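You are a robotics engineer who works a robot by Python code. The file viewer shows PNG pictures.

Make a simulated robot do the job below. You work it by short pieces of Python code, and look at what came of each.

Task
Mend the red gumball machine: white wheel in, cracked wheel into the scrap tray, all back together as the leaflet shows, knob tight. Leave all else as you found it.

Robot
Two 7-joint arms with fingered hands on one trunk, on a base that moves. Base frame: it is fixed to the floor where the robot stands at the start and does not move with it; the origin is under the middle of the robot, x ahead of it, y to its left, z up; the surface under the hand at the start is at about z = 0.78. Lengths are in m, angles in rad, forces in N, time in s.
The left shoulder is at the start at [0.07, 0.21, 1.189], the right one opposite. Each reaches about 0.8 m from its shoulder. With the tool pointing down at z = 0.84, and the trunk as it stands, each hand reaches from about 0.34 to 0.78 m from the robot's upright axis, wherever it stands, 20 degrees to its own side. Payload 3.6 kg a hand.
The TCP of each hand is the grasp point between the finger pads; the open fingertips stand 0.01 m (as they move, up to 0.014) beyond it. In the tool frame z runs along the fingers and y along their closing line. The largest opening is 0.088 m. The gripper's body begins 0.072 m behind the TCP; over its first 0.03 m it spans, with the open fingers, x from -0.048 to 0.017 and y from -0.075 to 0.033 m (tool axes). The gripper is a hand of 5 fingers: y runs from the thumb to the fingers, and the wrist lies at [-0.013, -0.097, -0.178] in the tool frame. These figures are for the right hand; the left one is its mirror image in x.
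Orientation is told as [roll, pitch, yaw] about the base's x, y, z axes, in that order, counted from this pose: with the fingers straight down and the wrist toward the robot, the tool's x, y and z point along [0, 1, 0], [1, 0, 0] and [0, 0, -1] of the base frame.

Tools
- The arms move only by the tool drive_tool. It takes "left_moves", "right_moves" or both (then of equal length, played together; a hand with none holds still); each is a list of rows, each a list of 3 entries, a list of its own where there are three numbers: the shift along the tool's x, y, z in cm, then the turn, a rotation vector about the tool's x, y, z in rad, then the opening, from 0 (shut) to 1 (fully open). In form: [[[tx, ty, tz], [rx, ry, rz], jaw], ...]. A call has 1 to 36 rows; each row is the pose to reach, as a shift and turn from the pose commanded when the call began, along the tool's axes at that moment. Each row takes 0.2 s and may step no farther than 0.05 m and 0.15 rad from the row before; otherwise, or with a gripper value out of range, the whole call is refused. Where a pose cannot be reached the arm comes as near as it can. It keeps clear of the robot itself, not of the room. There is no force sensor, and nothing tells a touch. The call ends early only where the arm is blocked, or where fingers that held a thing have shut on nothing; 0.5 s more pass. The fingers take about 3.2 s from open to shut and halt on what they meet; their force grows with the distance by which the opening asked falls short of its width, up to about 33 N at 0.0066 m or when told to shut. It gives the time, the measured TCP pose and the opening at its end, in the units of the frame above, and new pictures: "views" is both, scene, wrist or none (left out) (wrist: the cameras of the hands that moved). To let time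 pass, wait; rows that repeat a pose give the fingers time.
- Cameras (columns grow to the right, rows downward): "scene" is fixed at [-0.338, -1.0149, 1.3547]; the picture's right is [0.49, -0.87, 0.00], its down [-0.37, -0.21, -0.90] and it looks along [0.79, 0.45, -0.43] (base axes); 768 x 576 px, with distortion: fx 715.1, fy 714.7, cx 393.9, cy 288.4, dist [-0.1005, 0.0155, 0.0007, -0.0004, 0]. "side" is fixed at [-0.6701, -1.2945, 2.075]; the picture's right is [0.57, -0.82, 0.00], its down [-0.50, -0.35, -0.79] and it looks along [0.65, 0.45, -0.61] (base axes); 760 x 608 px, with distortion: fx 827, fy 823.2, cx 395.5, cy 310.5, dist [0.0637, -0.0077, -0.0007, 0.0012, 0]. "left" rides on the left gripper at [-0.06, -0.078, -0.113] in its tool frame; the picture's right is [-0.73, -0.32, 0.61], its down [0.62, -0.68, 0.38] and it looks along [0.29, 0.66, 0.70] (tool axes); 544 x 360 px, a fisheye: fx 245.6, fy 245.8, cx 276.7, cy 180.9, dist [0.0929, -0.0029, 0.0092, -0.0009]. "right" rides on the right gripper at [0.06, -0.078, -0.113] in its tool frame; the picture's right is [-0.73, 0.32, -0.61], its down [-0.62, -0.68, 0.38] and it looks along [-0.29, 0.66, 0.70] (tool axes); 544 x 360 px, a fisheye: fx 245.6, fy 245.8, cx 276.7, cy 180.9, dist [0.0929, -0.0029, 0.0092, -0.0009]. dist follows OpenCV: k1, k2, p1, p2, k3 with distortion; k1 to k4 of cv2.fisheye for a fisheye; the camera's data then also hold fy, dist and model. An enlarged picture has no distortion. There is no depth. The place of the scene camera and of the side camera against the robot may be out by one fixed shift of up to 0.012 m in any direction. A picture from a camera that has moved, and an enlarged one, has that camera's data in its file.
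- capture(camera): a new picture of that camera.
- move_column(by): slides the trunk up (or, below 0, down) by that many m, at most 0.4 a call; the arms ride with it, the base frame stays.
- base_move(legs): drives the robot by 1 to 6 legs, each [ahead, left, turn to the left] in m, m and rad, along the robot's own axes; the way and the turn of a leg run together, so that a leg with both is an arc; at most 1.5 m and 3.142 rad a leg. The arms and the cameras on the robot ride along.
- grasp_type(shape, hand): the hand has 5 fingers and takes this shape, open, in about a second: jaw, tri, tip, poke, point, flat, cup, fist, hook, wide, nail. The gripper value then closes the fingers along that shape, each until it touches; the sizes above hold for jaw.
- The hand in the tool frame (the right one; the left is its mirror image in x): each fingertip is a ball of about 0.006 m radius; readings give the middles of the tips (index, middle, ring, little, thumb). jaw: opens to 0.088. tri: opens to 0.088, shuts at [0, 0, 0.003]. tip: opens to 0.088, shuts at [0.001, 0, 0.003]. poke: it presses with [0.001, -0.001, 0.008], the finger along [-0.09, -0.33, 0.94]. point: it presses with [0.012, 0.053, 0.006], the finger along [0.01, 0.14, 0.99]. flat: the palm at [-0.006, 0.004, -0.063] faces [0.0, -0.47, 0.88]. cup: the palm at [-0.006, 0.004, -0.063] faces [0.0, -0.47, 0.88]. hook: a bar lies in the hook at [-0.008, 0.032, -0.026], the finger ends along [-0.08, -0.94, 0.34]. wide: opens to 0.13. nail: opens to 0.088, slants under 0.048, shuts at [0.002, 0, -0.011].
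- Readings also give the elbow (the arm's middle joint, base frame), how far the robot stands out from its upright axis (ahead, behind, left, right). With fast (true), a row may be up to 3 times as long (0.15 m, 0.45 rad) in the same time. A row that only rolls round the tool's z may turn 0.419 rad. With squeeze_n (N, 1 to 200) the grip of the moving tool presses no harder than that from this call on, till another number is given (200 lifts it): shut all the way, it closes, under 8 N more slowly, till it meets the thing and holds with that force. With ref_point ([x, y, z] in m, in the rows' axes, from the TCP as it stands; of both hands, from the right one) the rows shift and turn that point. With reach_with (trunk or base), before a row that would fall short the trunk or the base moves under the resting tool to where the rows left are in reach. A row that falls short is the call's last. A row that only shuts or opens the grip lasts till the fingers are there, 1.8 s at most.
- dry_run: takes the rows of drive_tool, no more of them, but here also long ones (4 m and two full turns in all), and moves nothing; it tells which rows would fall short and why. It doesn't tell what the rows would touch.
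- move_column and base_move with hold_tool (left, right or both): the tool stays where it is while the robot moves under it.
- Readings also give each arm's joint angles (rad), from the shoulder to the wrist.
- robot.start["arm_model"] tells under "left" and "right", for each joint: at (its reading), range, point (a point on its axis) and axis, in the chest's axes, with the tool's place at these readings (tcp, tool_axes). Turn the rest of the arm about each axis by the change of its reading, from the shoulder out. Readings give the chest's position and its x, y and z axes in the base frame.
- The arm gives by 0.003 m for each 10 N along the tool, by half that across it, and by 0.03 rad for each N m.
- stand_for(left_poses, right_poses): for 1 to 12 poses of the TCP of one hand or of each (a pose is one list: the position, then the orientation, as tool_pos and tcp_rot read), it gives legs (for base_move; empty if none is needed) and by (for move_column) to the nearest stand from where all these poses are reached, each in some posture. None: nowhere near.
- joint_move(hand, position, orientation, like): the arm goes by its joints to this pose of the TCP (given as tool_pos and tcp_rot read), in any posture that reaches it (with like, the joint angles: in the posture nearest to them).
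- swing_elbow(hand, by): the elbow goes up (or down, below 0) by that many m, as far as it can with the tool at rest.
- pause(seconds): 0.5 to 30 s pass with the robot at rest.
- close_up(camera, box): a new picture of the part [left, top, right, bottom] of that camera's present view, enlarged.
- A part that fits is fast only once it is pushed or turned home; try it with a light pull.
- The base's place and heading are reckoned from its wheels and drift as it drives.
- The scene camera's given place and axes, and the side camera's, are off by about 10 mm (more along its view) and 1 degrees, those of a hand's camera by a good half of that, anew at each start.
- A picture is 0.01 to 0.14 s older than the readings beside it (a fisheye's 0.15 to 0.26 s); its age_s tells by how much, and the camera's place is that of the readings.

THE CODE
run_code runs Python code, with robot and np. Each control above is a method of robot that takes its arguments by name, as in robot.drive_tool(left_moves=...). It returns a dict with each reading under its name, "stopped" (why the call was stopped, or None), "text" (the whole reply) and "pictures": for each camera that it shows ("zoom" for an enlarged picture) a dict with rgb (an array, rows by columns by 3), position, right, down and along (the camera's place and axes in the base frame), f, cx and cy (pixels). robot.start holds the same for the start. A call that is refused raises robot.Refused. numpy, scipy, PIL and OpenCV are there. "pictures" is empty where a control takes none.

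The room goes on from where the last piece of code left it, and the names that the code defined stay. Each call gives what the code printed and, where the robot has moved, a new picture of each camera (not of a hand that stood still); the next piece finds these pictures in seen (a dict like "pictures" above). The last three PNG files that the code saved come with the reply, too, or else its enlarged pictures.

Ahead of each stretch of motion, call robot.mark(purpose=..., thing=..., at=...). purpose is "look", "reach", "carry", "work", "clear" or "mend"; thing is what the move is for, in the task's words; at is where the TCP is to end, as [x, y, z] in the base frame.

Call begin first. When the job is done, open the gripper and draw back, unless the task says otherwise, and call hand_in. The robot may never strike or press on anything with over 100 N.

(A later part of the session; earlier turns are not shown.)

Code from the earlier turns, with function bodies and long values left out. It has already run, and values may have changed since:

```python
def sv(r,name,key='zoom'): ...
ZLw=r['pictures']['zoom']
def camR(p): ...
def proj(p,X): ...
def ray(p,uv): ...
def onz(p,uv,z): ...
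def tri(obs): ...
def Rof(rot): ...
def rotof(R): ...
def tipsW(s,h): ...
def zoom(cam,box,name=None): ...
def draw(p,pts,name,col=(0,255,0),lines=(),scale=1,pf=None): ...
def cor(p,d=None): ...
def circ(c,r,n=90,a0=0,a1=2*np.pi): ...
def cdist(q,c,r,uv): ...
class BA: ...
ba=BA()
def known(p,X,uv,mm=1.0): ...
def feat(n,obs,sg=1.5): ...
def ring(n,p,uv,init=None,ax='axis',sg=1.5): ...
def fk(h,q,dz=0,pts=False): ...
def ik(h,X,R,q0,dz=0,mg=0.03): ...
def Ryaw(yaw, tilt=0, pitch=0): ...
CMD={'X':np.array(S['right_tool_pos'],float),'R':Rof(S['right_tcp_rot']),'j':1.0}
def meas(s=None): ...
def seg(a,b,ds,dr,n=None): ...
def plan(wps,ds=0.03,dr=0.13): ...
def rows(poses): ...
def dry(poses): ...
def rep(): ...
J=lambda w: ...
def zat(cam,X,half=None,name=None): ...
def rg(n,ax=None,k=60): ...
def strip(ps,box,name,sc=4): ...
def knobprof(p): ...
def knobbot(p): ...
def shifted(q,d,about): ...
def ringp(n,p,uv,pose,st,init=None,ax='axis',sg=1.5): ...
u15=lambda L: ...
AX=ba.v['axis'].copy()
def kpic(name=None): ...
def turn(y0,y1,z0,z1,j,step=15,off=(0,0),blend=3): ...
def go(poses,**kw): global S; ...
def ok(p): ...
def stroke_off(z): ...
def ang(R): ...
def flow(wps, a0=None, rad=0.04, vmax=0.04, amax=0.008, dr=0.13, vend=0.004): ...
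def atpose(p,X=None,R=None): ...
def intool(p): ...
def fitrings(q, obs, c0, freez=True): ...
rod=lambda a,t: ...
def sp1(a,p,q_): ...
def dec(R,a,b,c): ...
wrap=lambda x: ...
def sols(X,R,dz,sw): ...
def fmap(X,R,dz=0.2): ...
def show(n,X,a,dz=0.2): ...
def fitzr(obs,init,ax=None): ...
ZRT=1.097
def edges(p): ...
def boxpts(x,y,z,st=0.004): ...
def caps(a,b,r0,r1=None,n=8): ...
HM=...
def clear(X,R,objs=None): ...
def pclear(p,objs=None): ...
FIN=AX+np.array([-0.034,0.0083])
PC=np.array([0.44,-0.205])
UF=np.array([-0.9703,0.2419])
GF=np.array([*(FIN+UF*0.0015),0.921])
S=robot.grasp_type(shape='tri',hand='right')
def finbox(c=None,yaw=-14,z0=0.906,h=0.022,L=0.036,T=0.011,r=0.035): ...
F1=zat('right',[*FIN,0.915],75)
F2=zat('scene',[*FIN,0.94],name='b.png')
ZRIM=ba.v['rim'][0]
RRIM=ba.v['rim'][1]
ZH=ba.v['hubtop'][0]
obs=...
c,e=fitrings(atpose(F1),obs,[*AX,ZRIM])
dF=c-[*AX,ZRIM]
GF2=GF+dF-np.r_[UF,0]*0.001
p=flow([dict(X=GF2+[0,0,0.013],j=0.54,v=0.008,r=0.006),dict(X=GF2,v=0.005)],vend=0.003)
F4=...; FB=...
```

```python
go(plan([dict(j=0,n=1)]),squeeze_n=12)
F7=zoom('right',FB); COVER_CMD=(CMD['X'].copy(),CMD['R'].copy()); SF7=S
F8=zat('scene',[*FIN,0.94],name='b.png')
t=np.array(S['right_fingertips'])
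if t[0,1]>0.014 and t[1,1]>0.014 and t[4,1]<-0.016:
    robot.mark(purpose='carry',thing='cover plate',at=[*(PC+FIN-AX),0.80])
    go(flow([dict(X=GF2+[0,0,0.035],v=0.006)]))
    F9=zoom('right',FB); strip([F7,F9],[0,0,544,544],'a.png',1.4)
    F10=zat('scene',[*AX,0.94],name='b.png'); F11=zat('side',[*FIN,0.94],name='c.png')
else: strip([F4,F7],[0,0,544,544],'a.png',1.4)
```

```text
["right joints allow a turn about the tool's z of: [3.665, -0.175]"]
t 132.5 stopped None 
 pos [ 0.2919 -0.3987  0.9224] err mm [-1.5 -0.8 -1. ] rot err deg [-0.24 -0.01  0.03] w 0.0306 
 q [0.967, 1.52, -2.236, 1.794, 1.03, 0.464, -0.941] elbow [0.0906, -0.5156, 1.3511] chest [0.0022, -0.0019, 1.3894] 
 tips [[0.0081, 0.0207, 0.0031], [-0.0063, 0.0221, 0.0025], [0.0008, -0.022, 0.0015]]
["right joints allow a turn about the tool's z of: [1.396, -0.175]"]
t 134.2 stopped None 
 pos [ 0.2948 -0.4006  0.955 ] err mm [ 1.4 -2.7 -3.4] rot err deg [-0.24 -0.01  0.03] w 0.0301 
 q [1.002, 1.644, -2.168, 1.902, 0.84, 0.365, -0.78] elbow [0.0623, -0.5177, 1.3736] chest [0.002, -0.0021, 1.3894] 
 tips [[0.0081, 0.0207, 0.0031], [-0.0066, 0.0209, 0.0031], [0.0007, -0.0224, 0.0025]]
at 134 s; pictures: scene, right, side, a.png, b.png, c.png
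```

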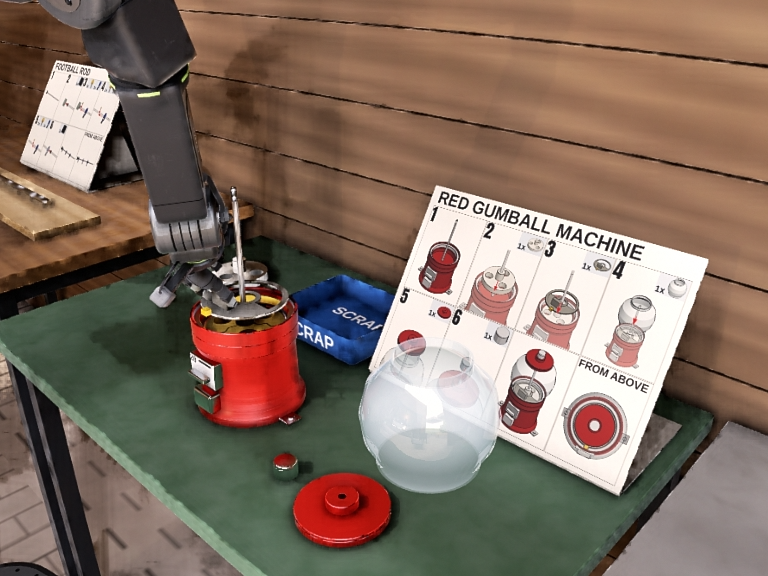

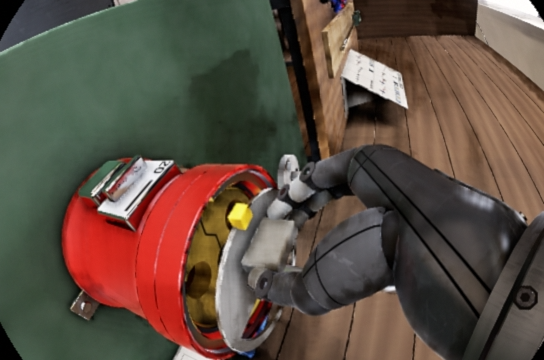

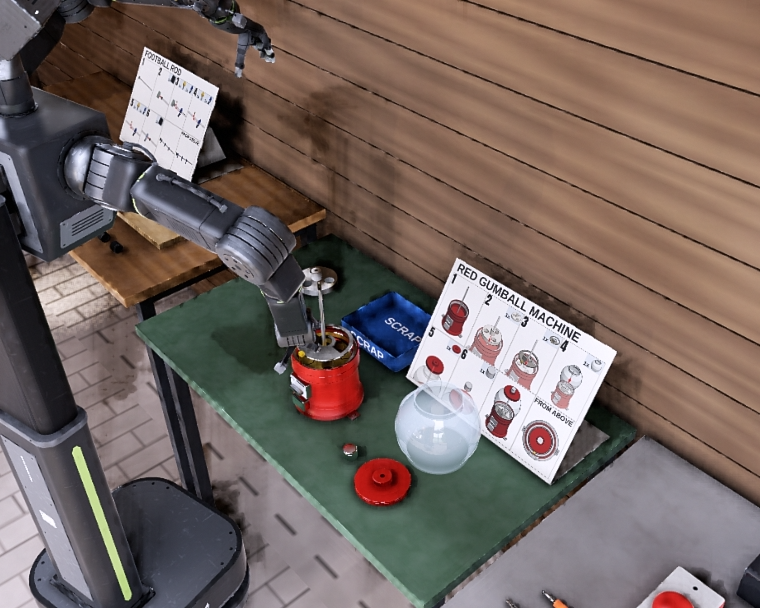

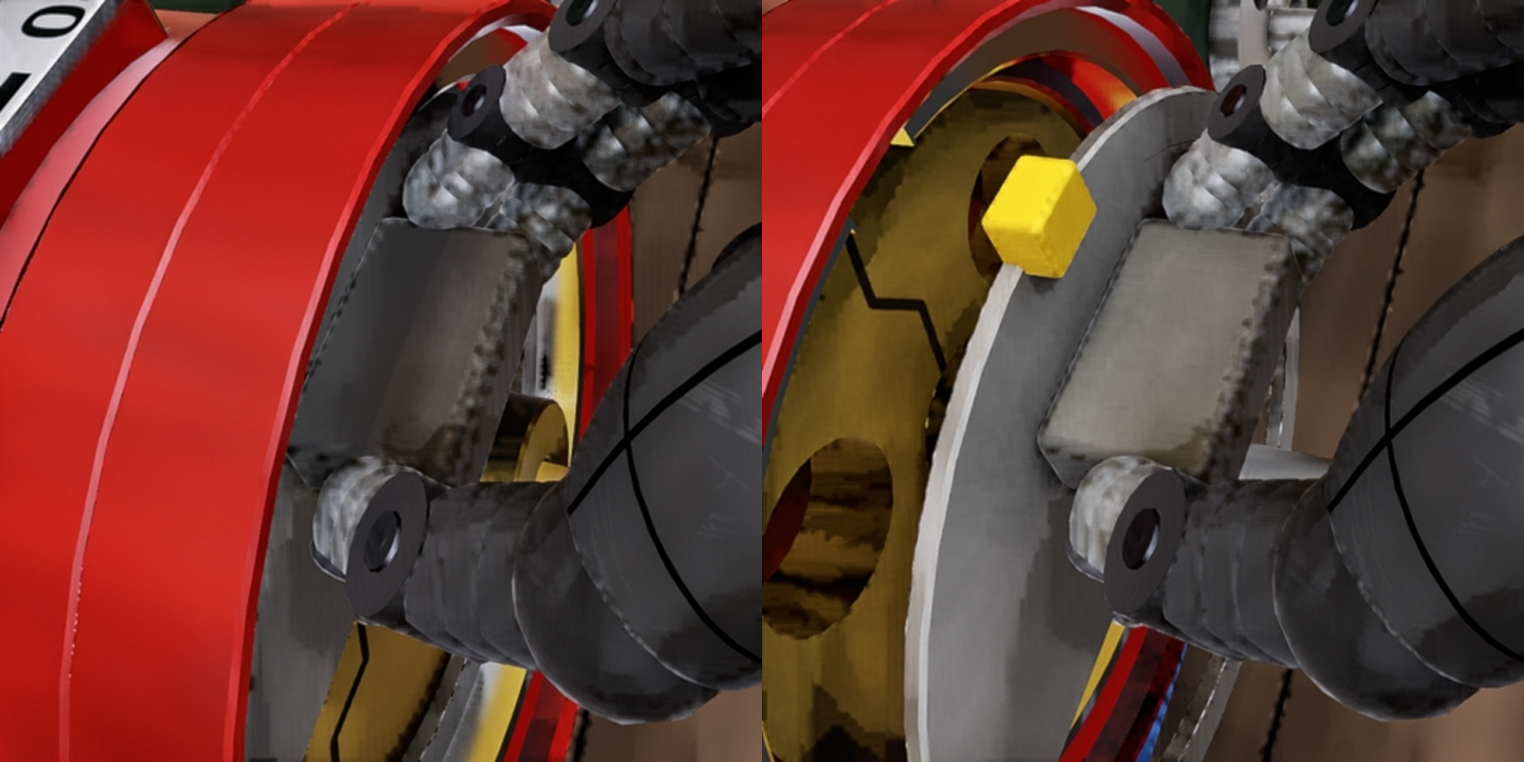

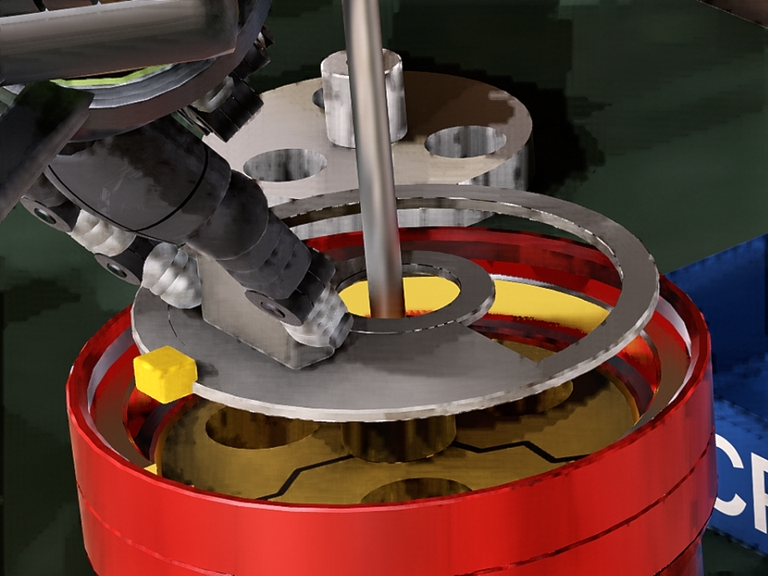

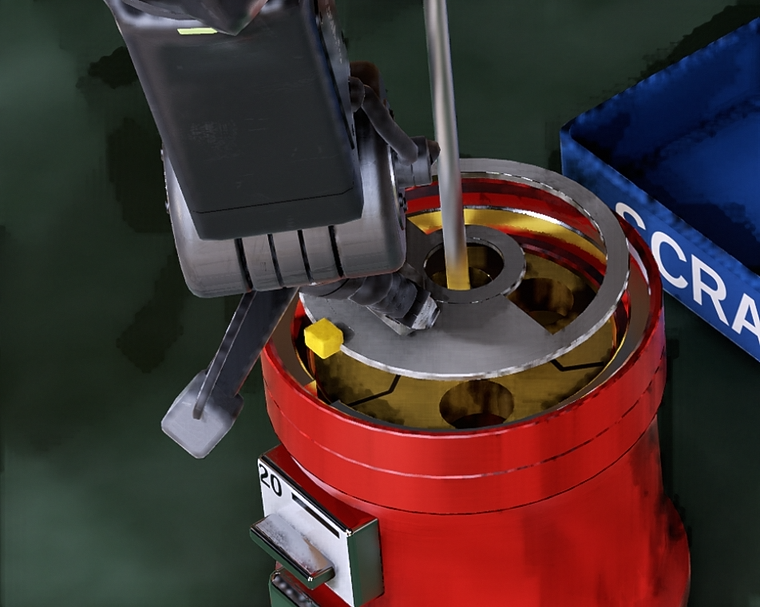

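```python
b=GF2+[-0.002,0.002,0]; dC=np.r_[PC-AX,0]
ZC=GF2[2]-(0.903-0.780)
p=flow([dict(X=b+[0,0,0.06],r=0.01),dict(X=b+[0,0,0.232],r=0.02,v=0.022),dict(X=b+[0.07,0.09,0.228],r=0.04),dict(X=b+dC+[0,0,0.15],r=0.06),dict(X=[*(b+dC)[:2],ZC+0.015])],vmax=0.028,amax=0.006)
print(len(p),pclear(p))
if ok(p[:36]):
    robot.mark(purpose='carry',thing='cover plate',at=[*(b+dC)[:2],ZC])
    go(p)
    F12=zoom('right',FB); strip([F9,F12],[0,0,544,544],'a.png',1.4)
    F13=zat('scene',[*AX,0.92],name='b.png'); F14=zat('side',[*AX,0.93],80,name='c.png')
```

```text
33 {'rod': (0.0101, 'little', 0), 'base': (0.0243, 'wrist', 32), 'globe': (0.1813, 'palm', 0)}
["right joints allow a turn about the tool's z of: [1.571, -3.142]"]
t 141.2 stopped None 
 pos [ 0.401  -0.1989  0.8119] err mm [-1.5 -3.2 -3.5] rot err deg [-0.14 -0.33 -0.03] w 0.03 
 q [0.066, 0.754, -0.942, 1.494, 0.305, -0.108, -0.569] elbow [0.1038, -0.4047, 1.1517] chest [0.0031, -0.0014, 1.3886] 
 tips [[0.0081, 0.0207, 0.0031], [-0.0082, 0.0224, 0.0031], [0.0008, -0.0218, 0.0023]]
at 141 s; pictures: scene, right, side, a.png, b.png, c.png
```

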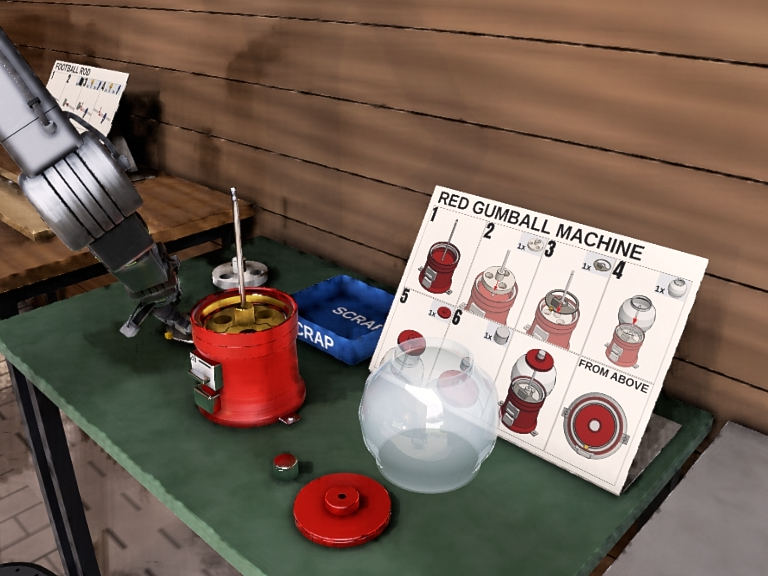

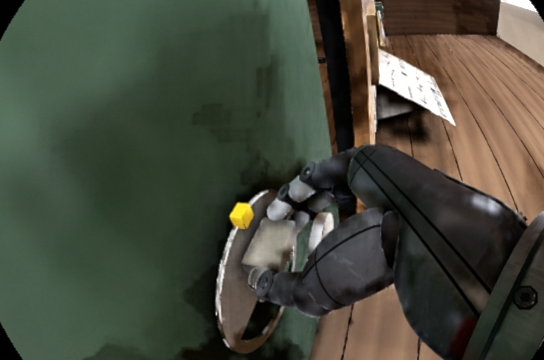

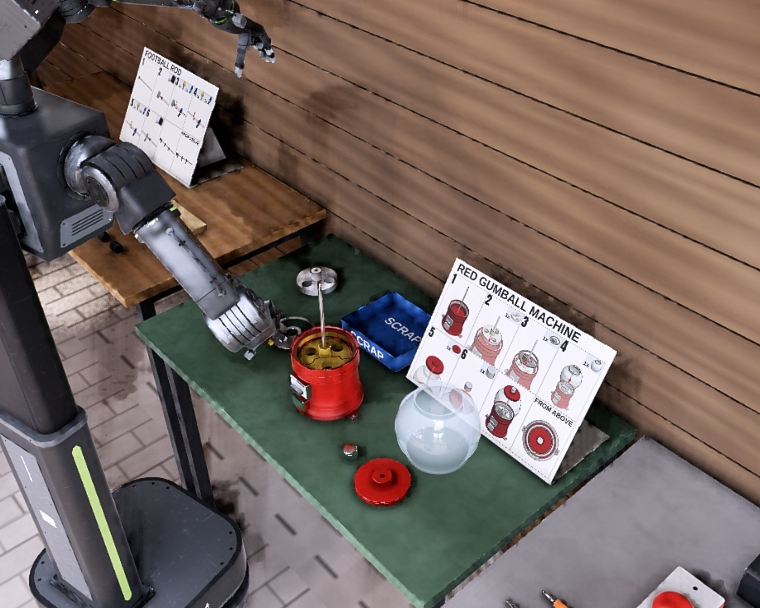

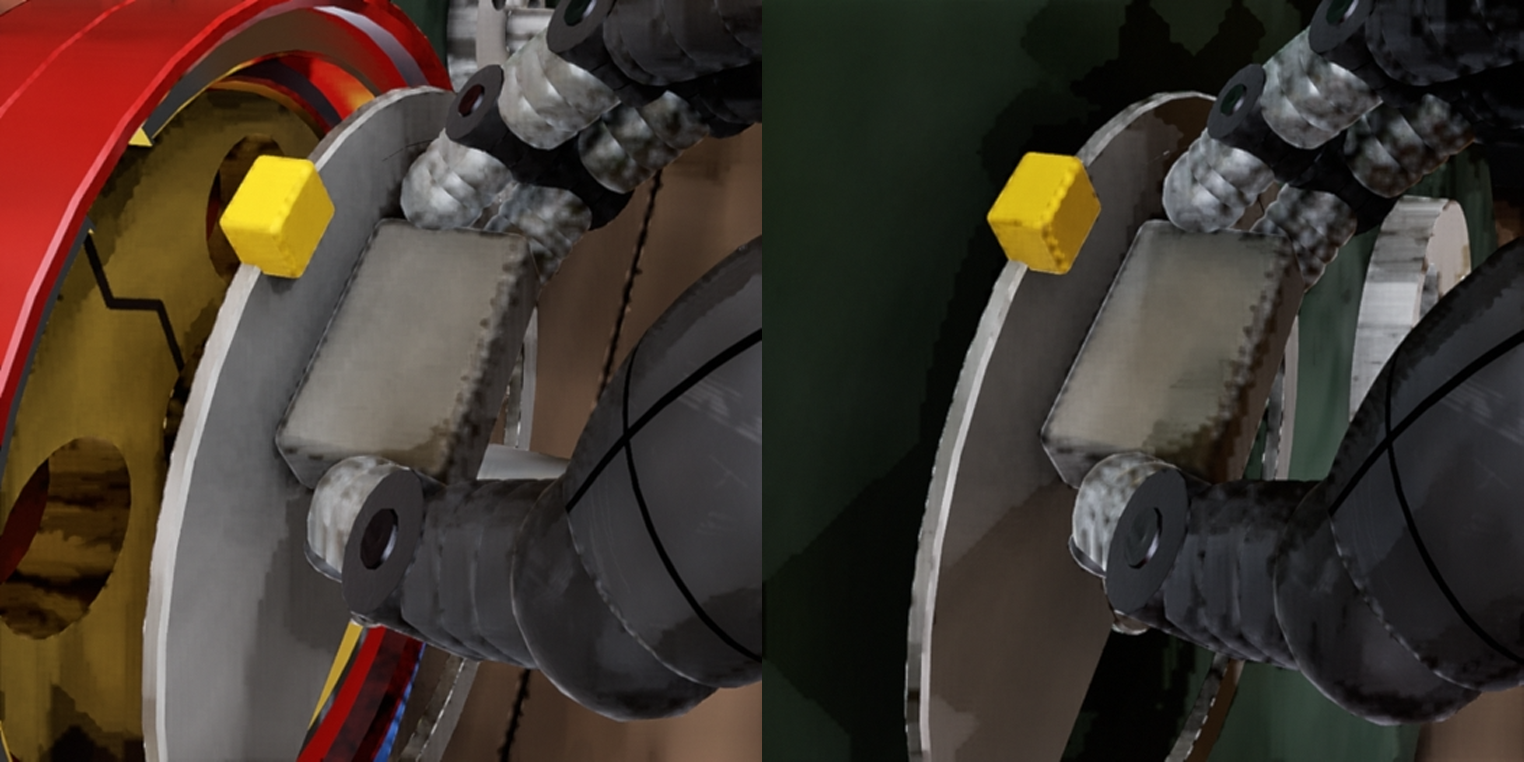

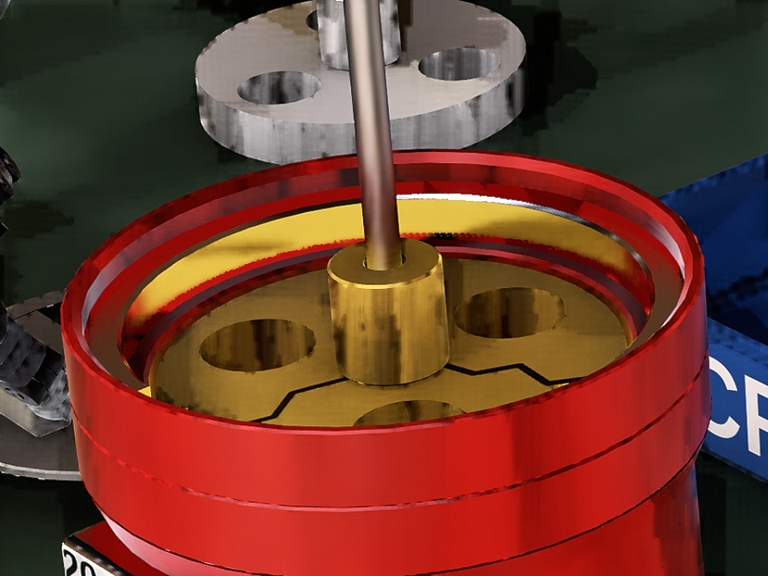

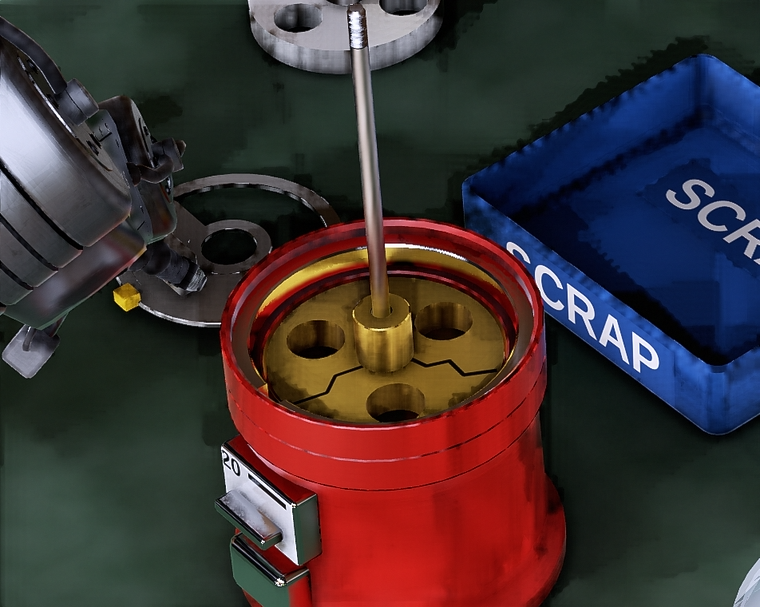

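```python
x=CMD['X']
robot.mark(purpose='carry',thing='cover plate',at=[x[0],x[1],x[2]-0.0145])
go(flow([dict(X=x+[0,0,-0.0145],v=0.004)],vend=0.002))
F15=zoom('right',FB); strip([F12,F15],[0,0,544,544],'a.png',1.4)
F16=zat('scene',[*(PC+FIN-AX),0.79],name='b.png')
COVER_PUT=(CMD['X'].copy(),CMD['R'].copy()); SCP=S
print('wheel top',fitzr([(F13,[(336,358),(355,379),(392,385),(430,377),(449,356)]),(F14,[(360,362),(385,374),(410,364)])],[0.901,0.013]))
```

```text
["right joints allow a turn about the tool's z of: [1.571, -3.142]"]
t 142.6 stopped None 
 pos [ 0.4021 -0.1948  0.7991] err mm [-0.4  0.9 -1.8] rot err deg [-0.14 -0.33 -0.03] w 0.0301 
 q [0.082, 0.717, -0.962, 1.422, 0.302, -0.075, -0.574] elbow [0.1061, -0.3948, 1.1458] chest [0.0018, -0.0015, 1.3877] 
 tips [[0.0074, 0.0204, 0.0033], [-0.0082, 0.0224, 0.0031], [0.0005, -0.022, 0.0019]]
wheel top (array([ 0.9021,  0.0131, -0.0003, -0.0002]), np.float64(1.850869833379796))
at 143 s; pictures: scene, right, side, a.png, b.png
```

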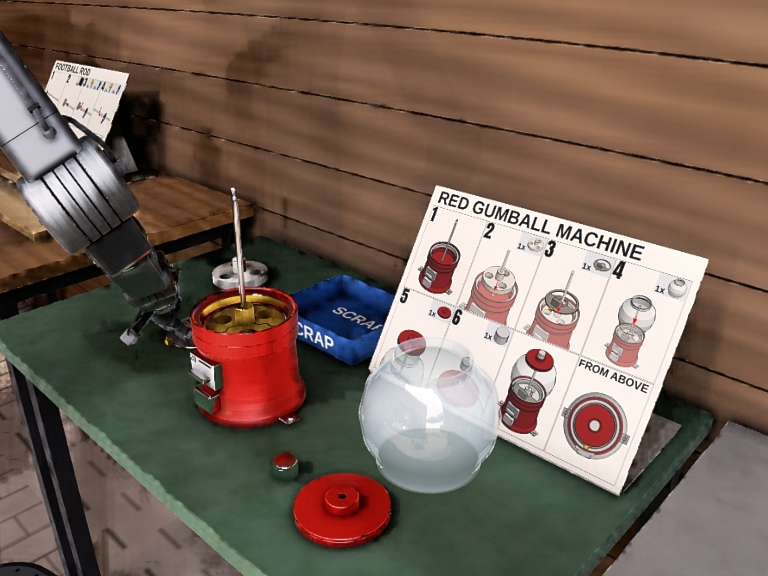

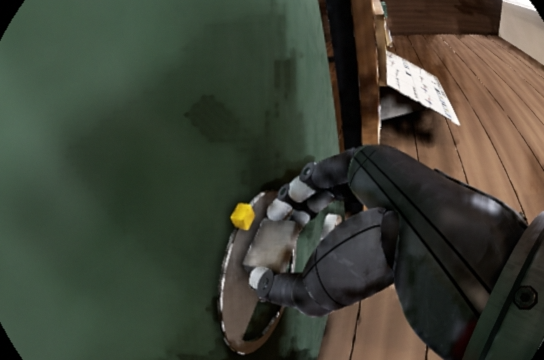

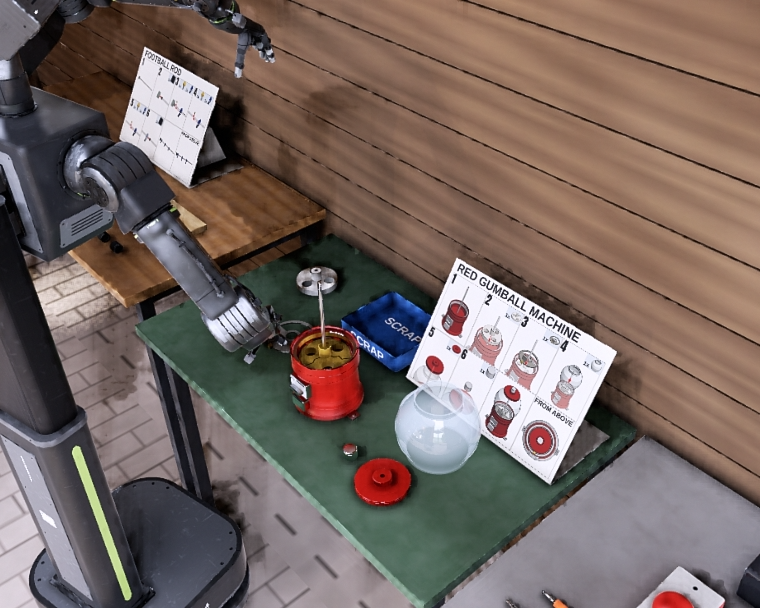

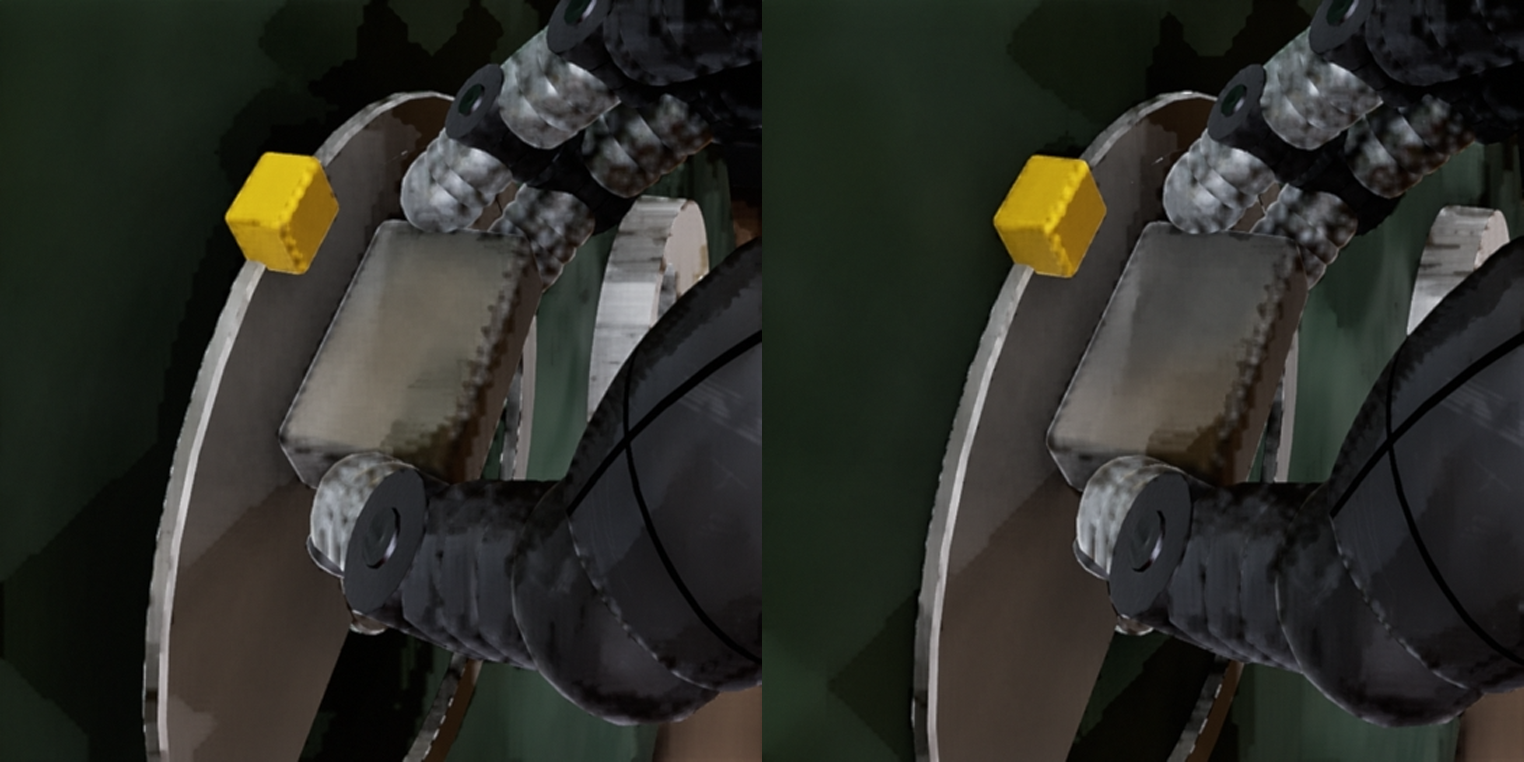

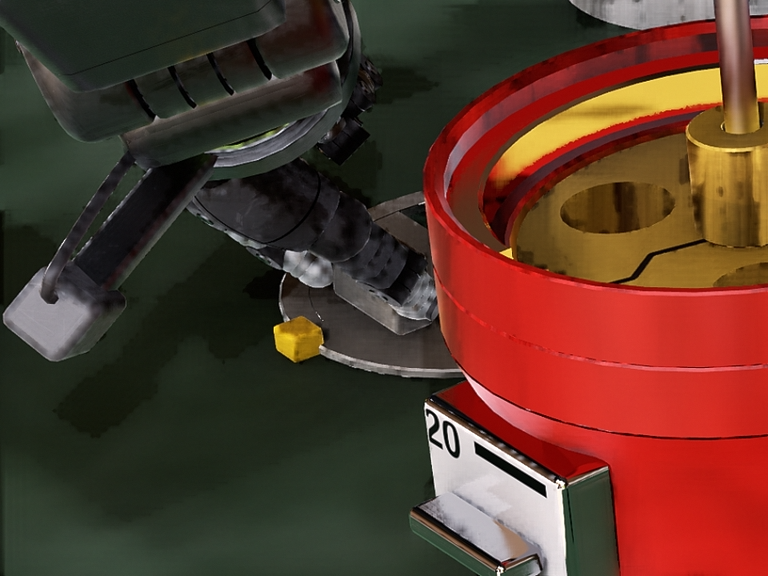

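```python
robot.mark(purpose='clear',thing='cover plate',at=(CMD['X']+[0,0,0.05]).tolist())
go(plan([dict(j=0.56,n=1)]))
F17=zoom('right',FB); SF17=S; strip([F4,F17],[0,0,544,544],'a.png',1.4)
HM['ring']=boxpts((-0.032,-0.014),(-0.012,0.034),(-0.06,-0.025)); HM['little']=boxpts((-0.046,-0.03),(-0.012,0.030),(-0.06,-0.033))
HM['tips']=np.array([[0.007,0.03,0.003,0.007],[-0.007,0.03,0.003,0.007],[0,-0.03,0.003,0.008],[0,-0.038,-0.018,0.01],[0,-0.04,-0.045,0.012]])
AH=(30,30,0); XH=np.array([-np.sin(np.radians(30)),np.cos(np.radians(30)),0])
GH=np.array([*AX,0.9195])-XH*0.0014
x=CMD['X']
for mid,am in (([0.40,-0.24,1.10],(60,-5,0)),([0.43,-0.25,1.10],(55,0,0))):
    p=flow([dict(X=x+[0,0,0.05],r=0.025),dict(X=mid,a=am,r=0.1),dict(X=GH-XH*0.012+[0,0,0.225],a=AH,r=0.03),dict(X=GH-XH*0.010+[0,0,0.035],v=0.025)])
    print(len(p),pclear(p),ok(p[:36]))
    if ok(p[:36]): break
```

```text
["right joints allow a turn about the tool's z of: [1.571, -3.142]"]
t 144.3 stopped None 
 pos [ 0.4018 -0.1967  0.7979] err mm [-0.7 -1.  -3. ] rot err deg [-0.14 -0.33 -0.03] w 0.0488 
 q [0.082, 0.717, -0.962, 1.421, 0.302, -0.073, -0.574] elbow [0.1061, -0.3948, 1.1458] chest [0.0024, -0.0021, 1.3897] 
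 tips [[0.0075, 0.0308, 0.0025], [-0.0084, 0.0307, 0.0021], [-0.0003, -0.0328, 0.0023]]
26 {'rod': (0.0176, 'palm', 25), 'base': (0.0184, 'tips', 25), 'globe': (0.1057, 'palm', 25)} True
at 144 s; pictures: scene, right, side, a.png
```

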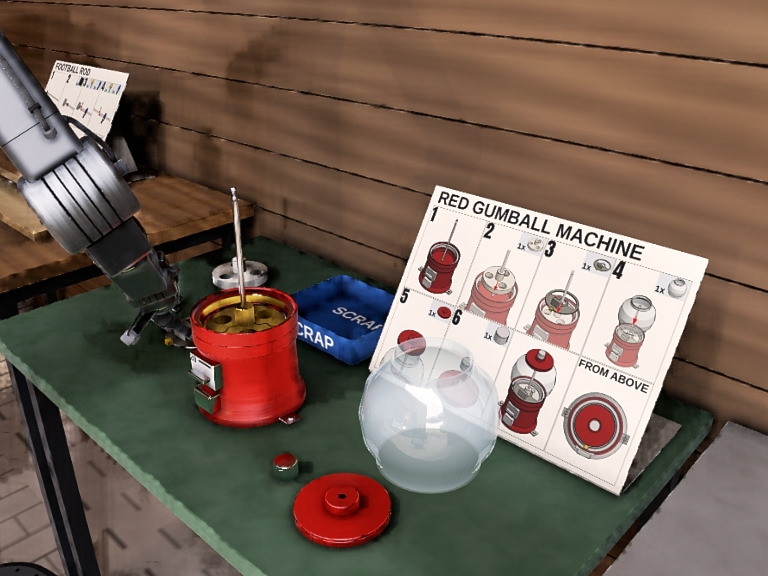

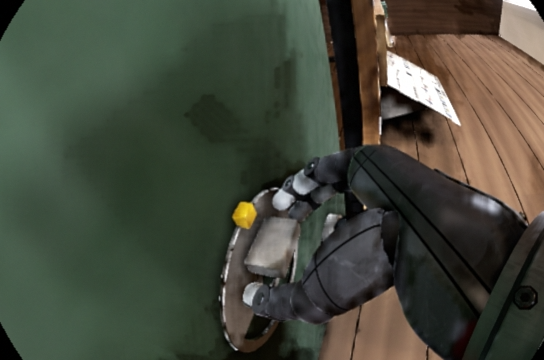

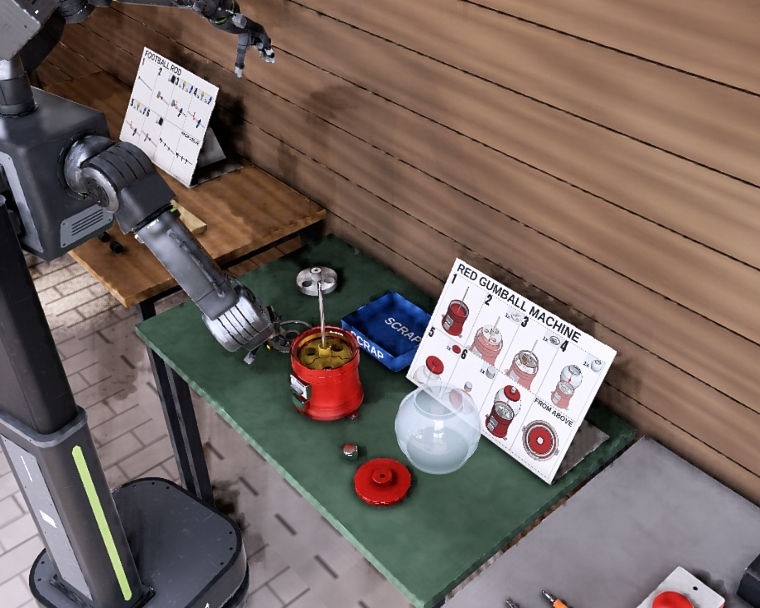

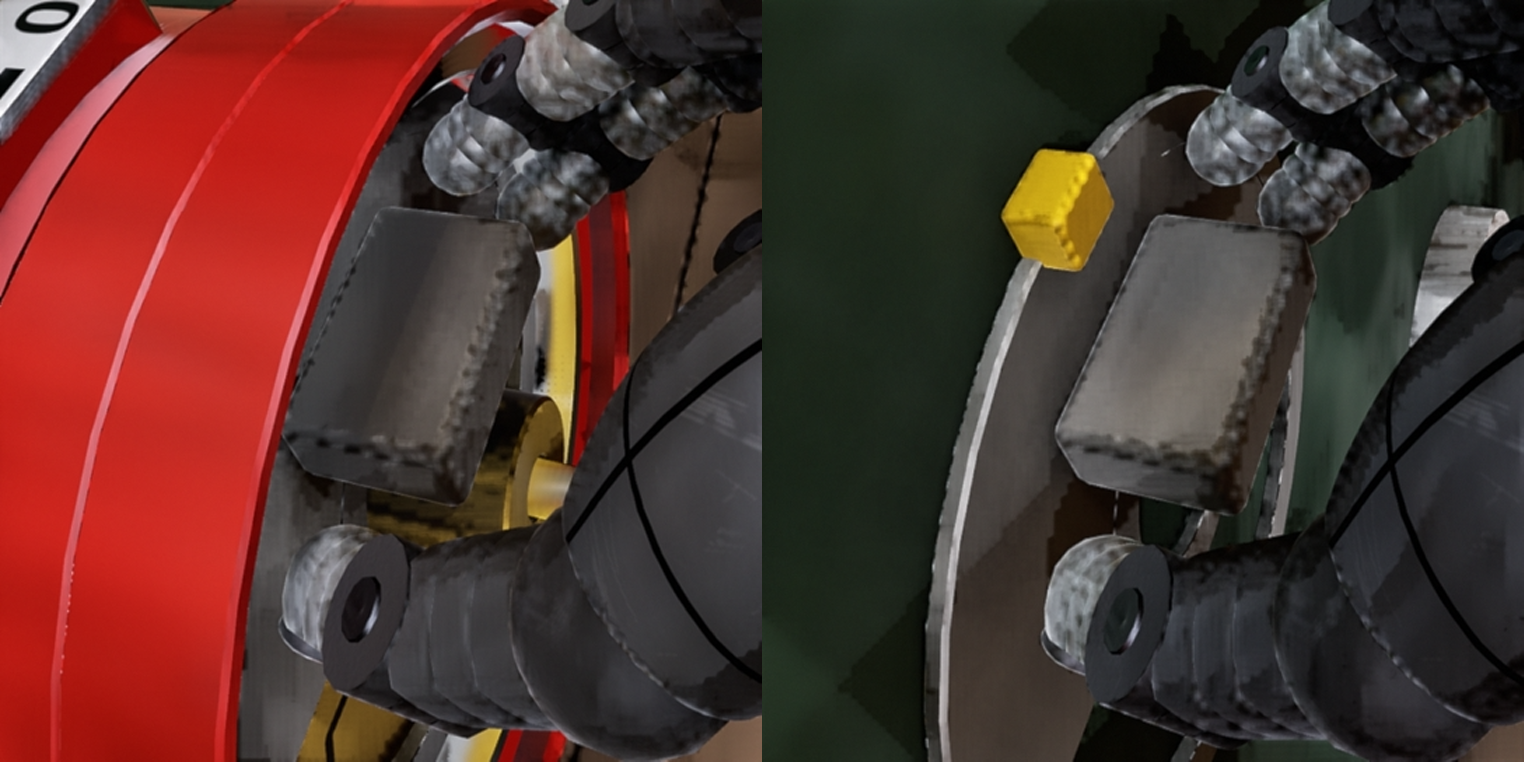

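```python
robot.mark(purpose='reach',thing='cracked wheel',at=GH.tolist())
p=flow([dict(X=x+[0,0,0.05],r=0.025),dict(X=mid,a=am,r=0.1),dict(X=GH-XH*0.010+[0,0,0.235],a=AH,r=0.03),dict(X=GH-XH*0.010+[0,0,0.20],v=0.02)])
if ok(p):
    go(p)
    H0=zat('right',[*AX,1.06],90); SH0=S; H0c=(CMD['X'].copy(),CMD['R'].copy())
    draw(atpose(H0),[[*AX,ZRT]],'a.png',lines=[rg('hubtop',k=12),rg('rim',k=40)],scale=1.5)
    if np.linalg.norm(meas()[0]-CMD['X'])<0.006:
        p=flow([dict(X=GH-XH*0.008+[0,0,0.05],v=0.02),dict(X=GH-XH*0.002+[0,0,0.022],j=0.5,v=0.012)])
        if ok(p):
            go(p)
            HB=[190,160,360,330]
            H1=zoom('right',HB); draw(atpose(H1),[],'b.png',lines=[rg('hubtop',k=24),rg('rim',k=90)],scale=1.5)
            H2=zat('scene',[*AX,0.95],name='c.png')
```

```text
["right joints allow a turn about the tool's z of: [1.396, -0.698]"]
t 149.2 stopped None 
 pos [ 0.3327 -0.4142  1.1168] err mm [-1.9  0.9 -2.7] rot err deg [-0.23 -0.47  0.08] w 0.0488 
 q [0.515, 1.81, -1.138, 1.778, 2.728, -0.841, -1.065] elbow [0.0576, -0.5128, 1.4341] chest [0.0023, -0.0025, 1.3895] 
 tips [[0.0075, 0.0308, 0.0025], [-0.0084, 0.0307, 0.0021], [-0.0003, -0.0328, 0.0023]]
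["right joints allow a turn about the tool's z of: [0.349, -0.698]"]
t 152.2 stopped None 
 pos [ 0.3287 -0.4085  0.9375] err mm [-1.9 -0.3 -4. ] rot err deg [-0.34 -0.4   0.14] w 0.0434 
 q [0.374, 1.386, -1.255, 1.379, 2.808, -0.747, -1.398] elbow [0.1103, -0.505, 1.3116] chest [0.0024, -0.0024, 1.3895] 
 tips [[0.007, 0.0267, 0.0028], [-0.0083, 0.0285, 0.0032], [0.0003, -0.0279, 0.0016]]
at 152 s; pictures: scene, right, side, a.png, b.png, c.png
```

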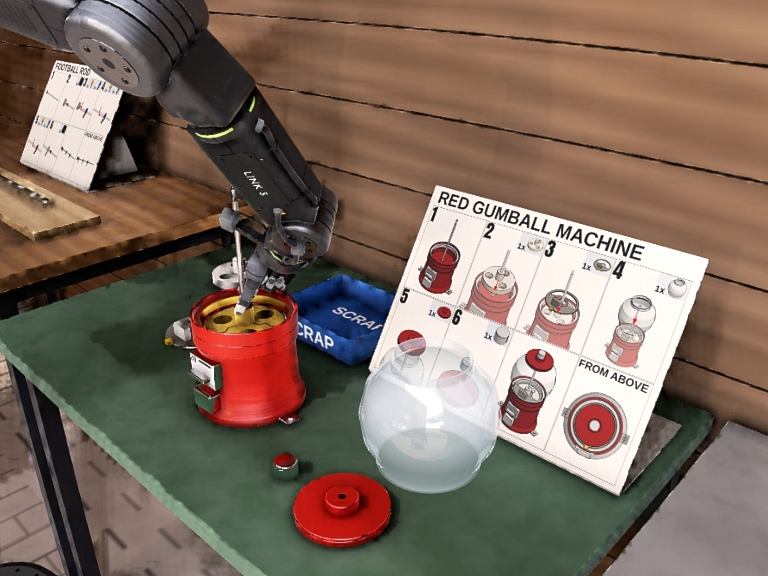

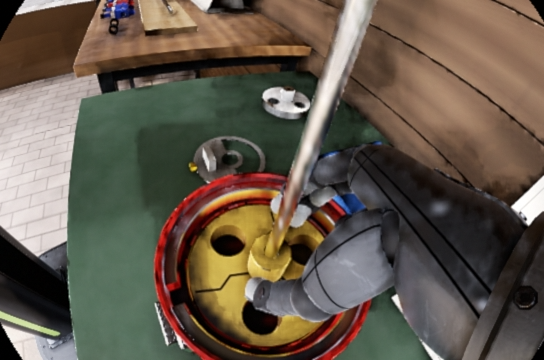

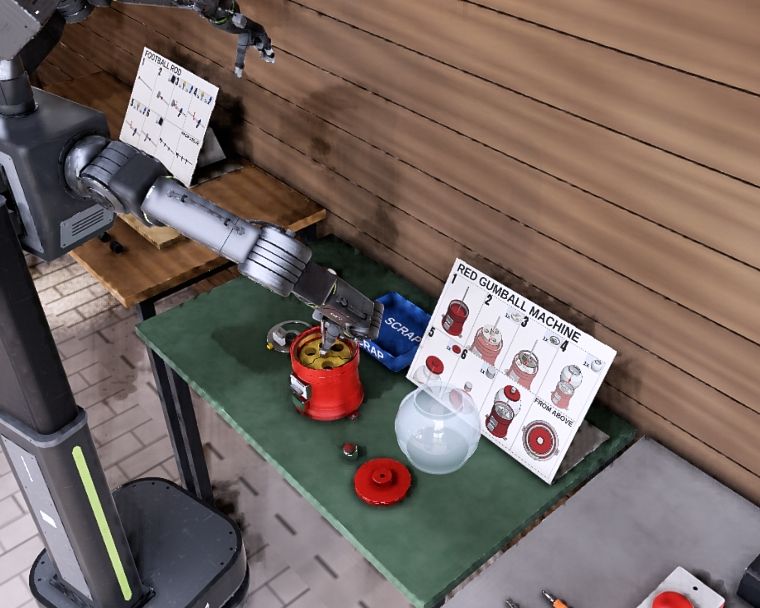

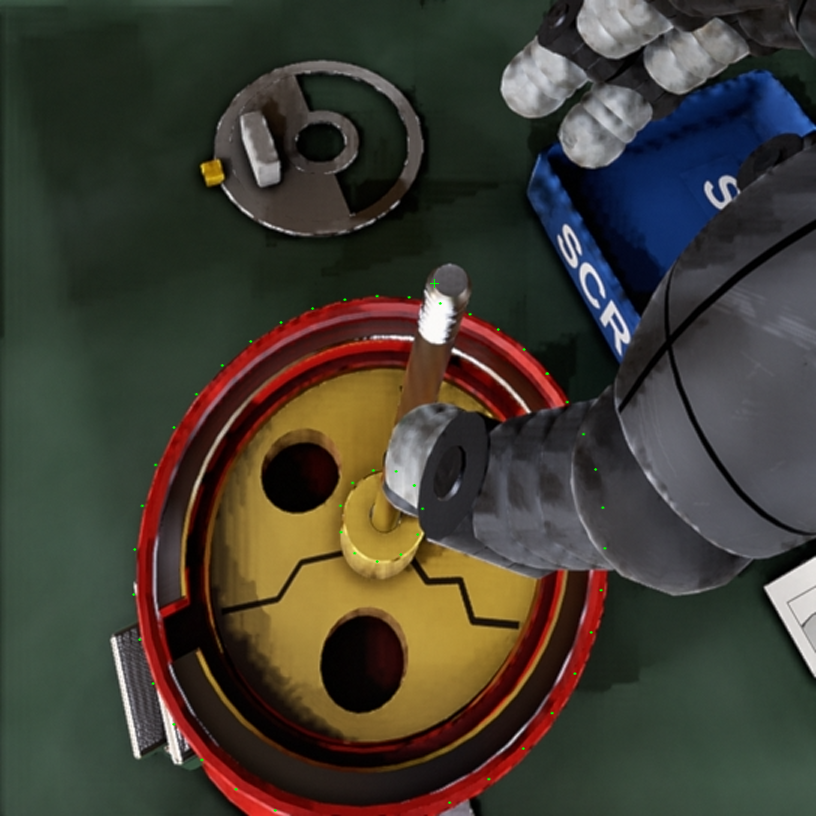

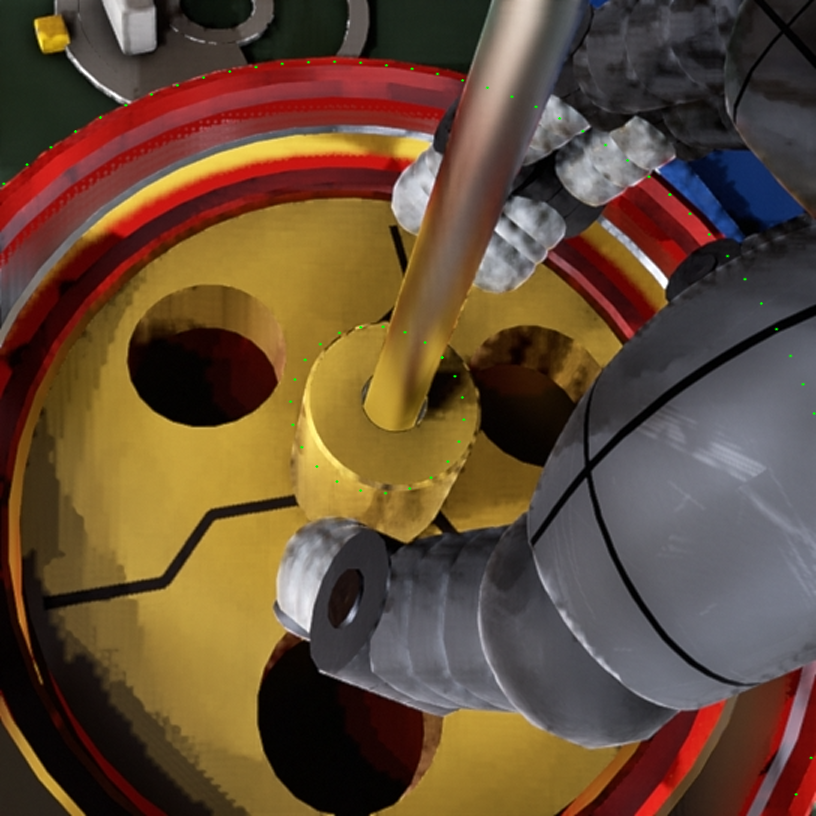

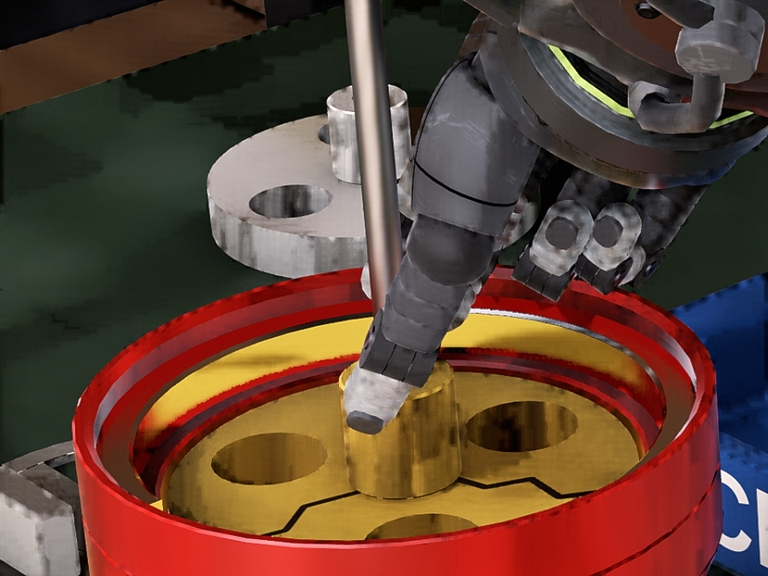

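```python
obs=[(0,RRIM,u15([(10,176),(100,117),(200,76),(330,58),(420,64),(460,72),(680,163),(730,232)])),(ZH-ZRIM,0.013,u15([(370,324),(330,345),(307,400),(325,455),(385,486),(440,473),(479,415),(468,368)]))]
c,e=fitrings(atpose(H1),obs,[*AX,ZRIM+0.003]); print(c,e); dH=c-[*AX,ZRIM]; print(dH)
obs0=[(0,RRIM,u15([(139,560),(165,445),(250,343),(370,297),(500,332),(560,392),(606,590),(570,690),(490,783),(200,765)])),(ZH-ZRIM,0.013,u15([(342,520),(355,485),(380,560),(410,550)])),(ZRT-ZRIM,0,u15((451,280)))]
c0_,e=fitrings(atpose(H0,*H0c),obs0,[*AX,ZRIM+0.003]); print(c0_-[*AX,ZRIM],e)
for uv in [(258,345),(510,312)]: d=onz(cor(F13),uv,0.902)[:2]-AX; print('old hole',np.hypot(*d),np.degrees(np.arctan2(d[1],d[0]))%120)
W=ba.v['whub']
for uv in [(153,248),(291,188),(280,333)]: d=onz(cor(ZLw),uv,0.7955)[:2]-W[:2]; print('white hole',np.hypot(*d),np.degrees(np.arctan2(d[1],d[0]))%120)
GH2=GH+dH
robot.mark(purpose='reach',thing='cracked wheel',at=GH2.tolist())
p=flow([dict(X=GH2,j=0.42,v=0.006)],vend=0.003)
if ok(p):
    go(p)
    H3=zoom('right',HB); draw(atpose(H3),[],'a.png',lines=[rg('hubtop',k=24)+dH,rg('rim',k=90)+dH],scale=1.5)
    H4=zat('scene',[*AX,0.95],name='c.png')
```

```text
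[ 0.3303 -0.4069  0.9257] [ 1.8 -1.  -1.5 -2.7 -2.4 -2.3 10.   0.1 -1.5 -1.1 -0.5  1.3 -0.8 -3.2 -1.7 -1.6 -0.1]
[ 0.0014 -0.0017  0.0029]
[ 0.0005 -0.0014  0.0023] [-1.7  1.3  0.2 -0.8 -2.6 -3.1 -0.5 -1.9 -1.   3.6  0.5 -0.  -1.6 -0.8 -5.5  1.1 -0.4]
old hole 0.03341110368769217 108.8892467171464
old hole 0.033365970934603466 104.8589977001992
white hole 0.03357217946504278 49.242473221479756
white hole 0.03413319271045785 48.701326721722296
white hole 0.03374696908226404 50.13108657402154
["right joints allow a turn about the tool's z of: [0.524, -0.524]"]
t 153.6 stopped None 
 pos [ 0.3289 -0.4097  0.9203] err mm [-2.1 -1.6 -2.1] rot err deg [-0.34 -0.4   0.14] w 0.0365 
 q [0.236, 1.316, -1.08, 1.304, 2.731, -0.778, -1.375] elbow [0.105, -0.502, 1.2927] chest [0.0025, -0.0024, 1.389] 
 tips [[0.0061, 0.0243, 0.0032], [-0.0075, 0.0245, 0.0034], [0.0005, -0.0256, 0.0028]]
at 154 s; pictures: scene, right, side, a.png, c.png
```

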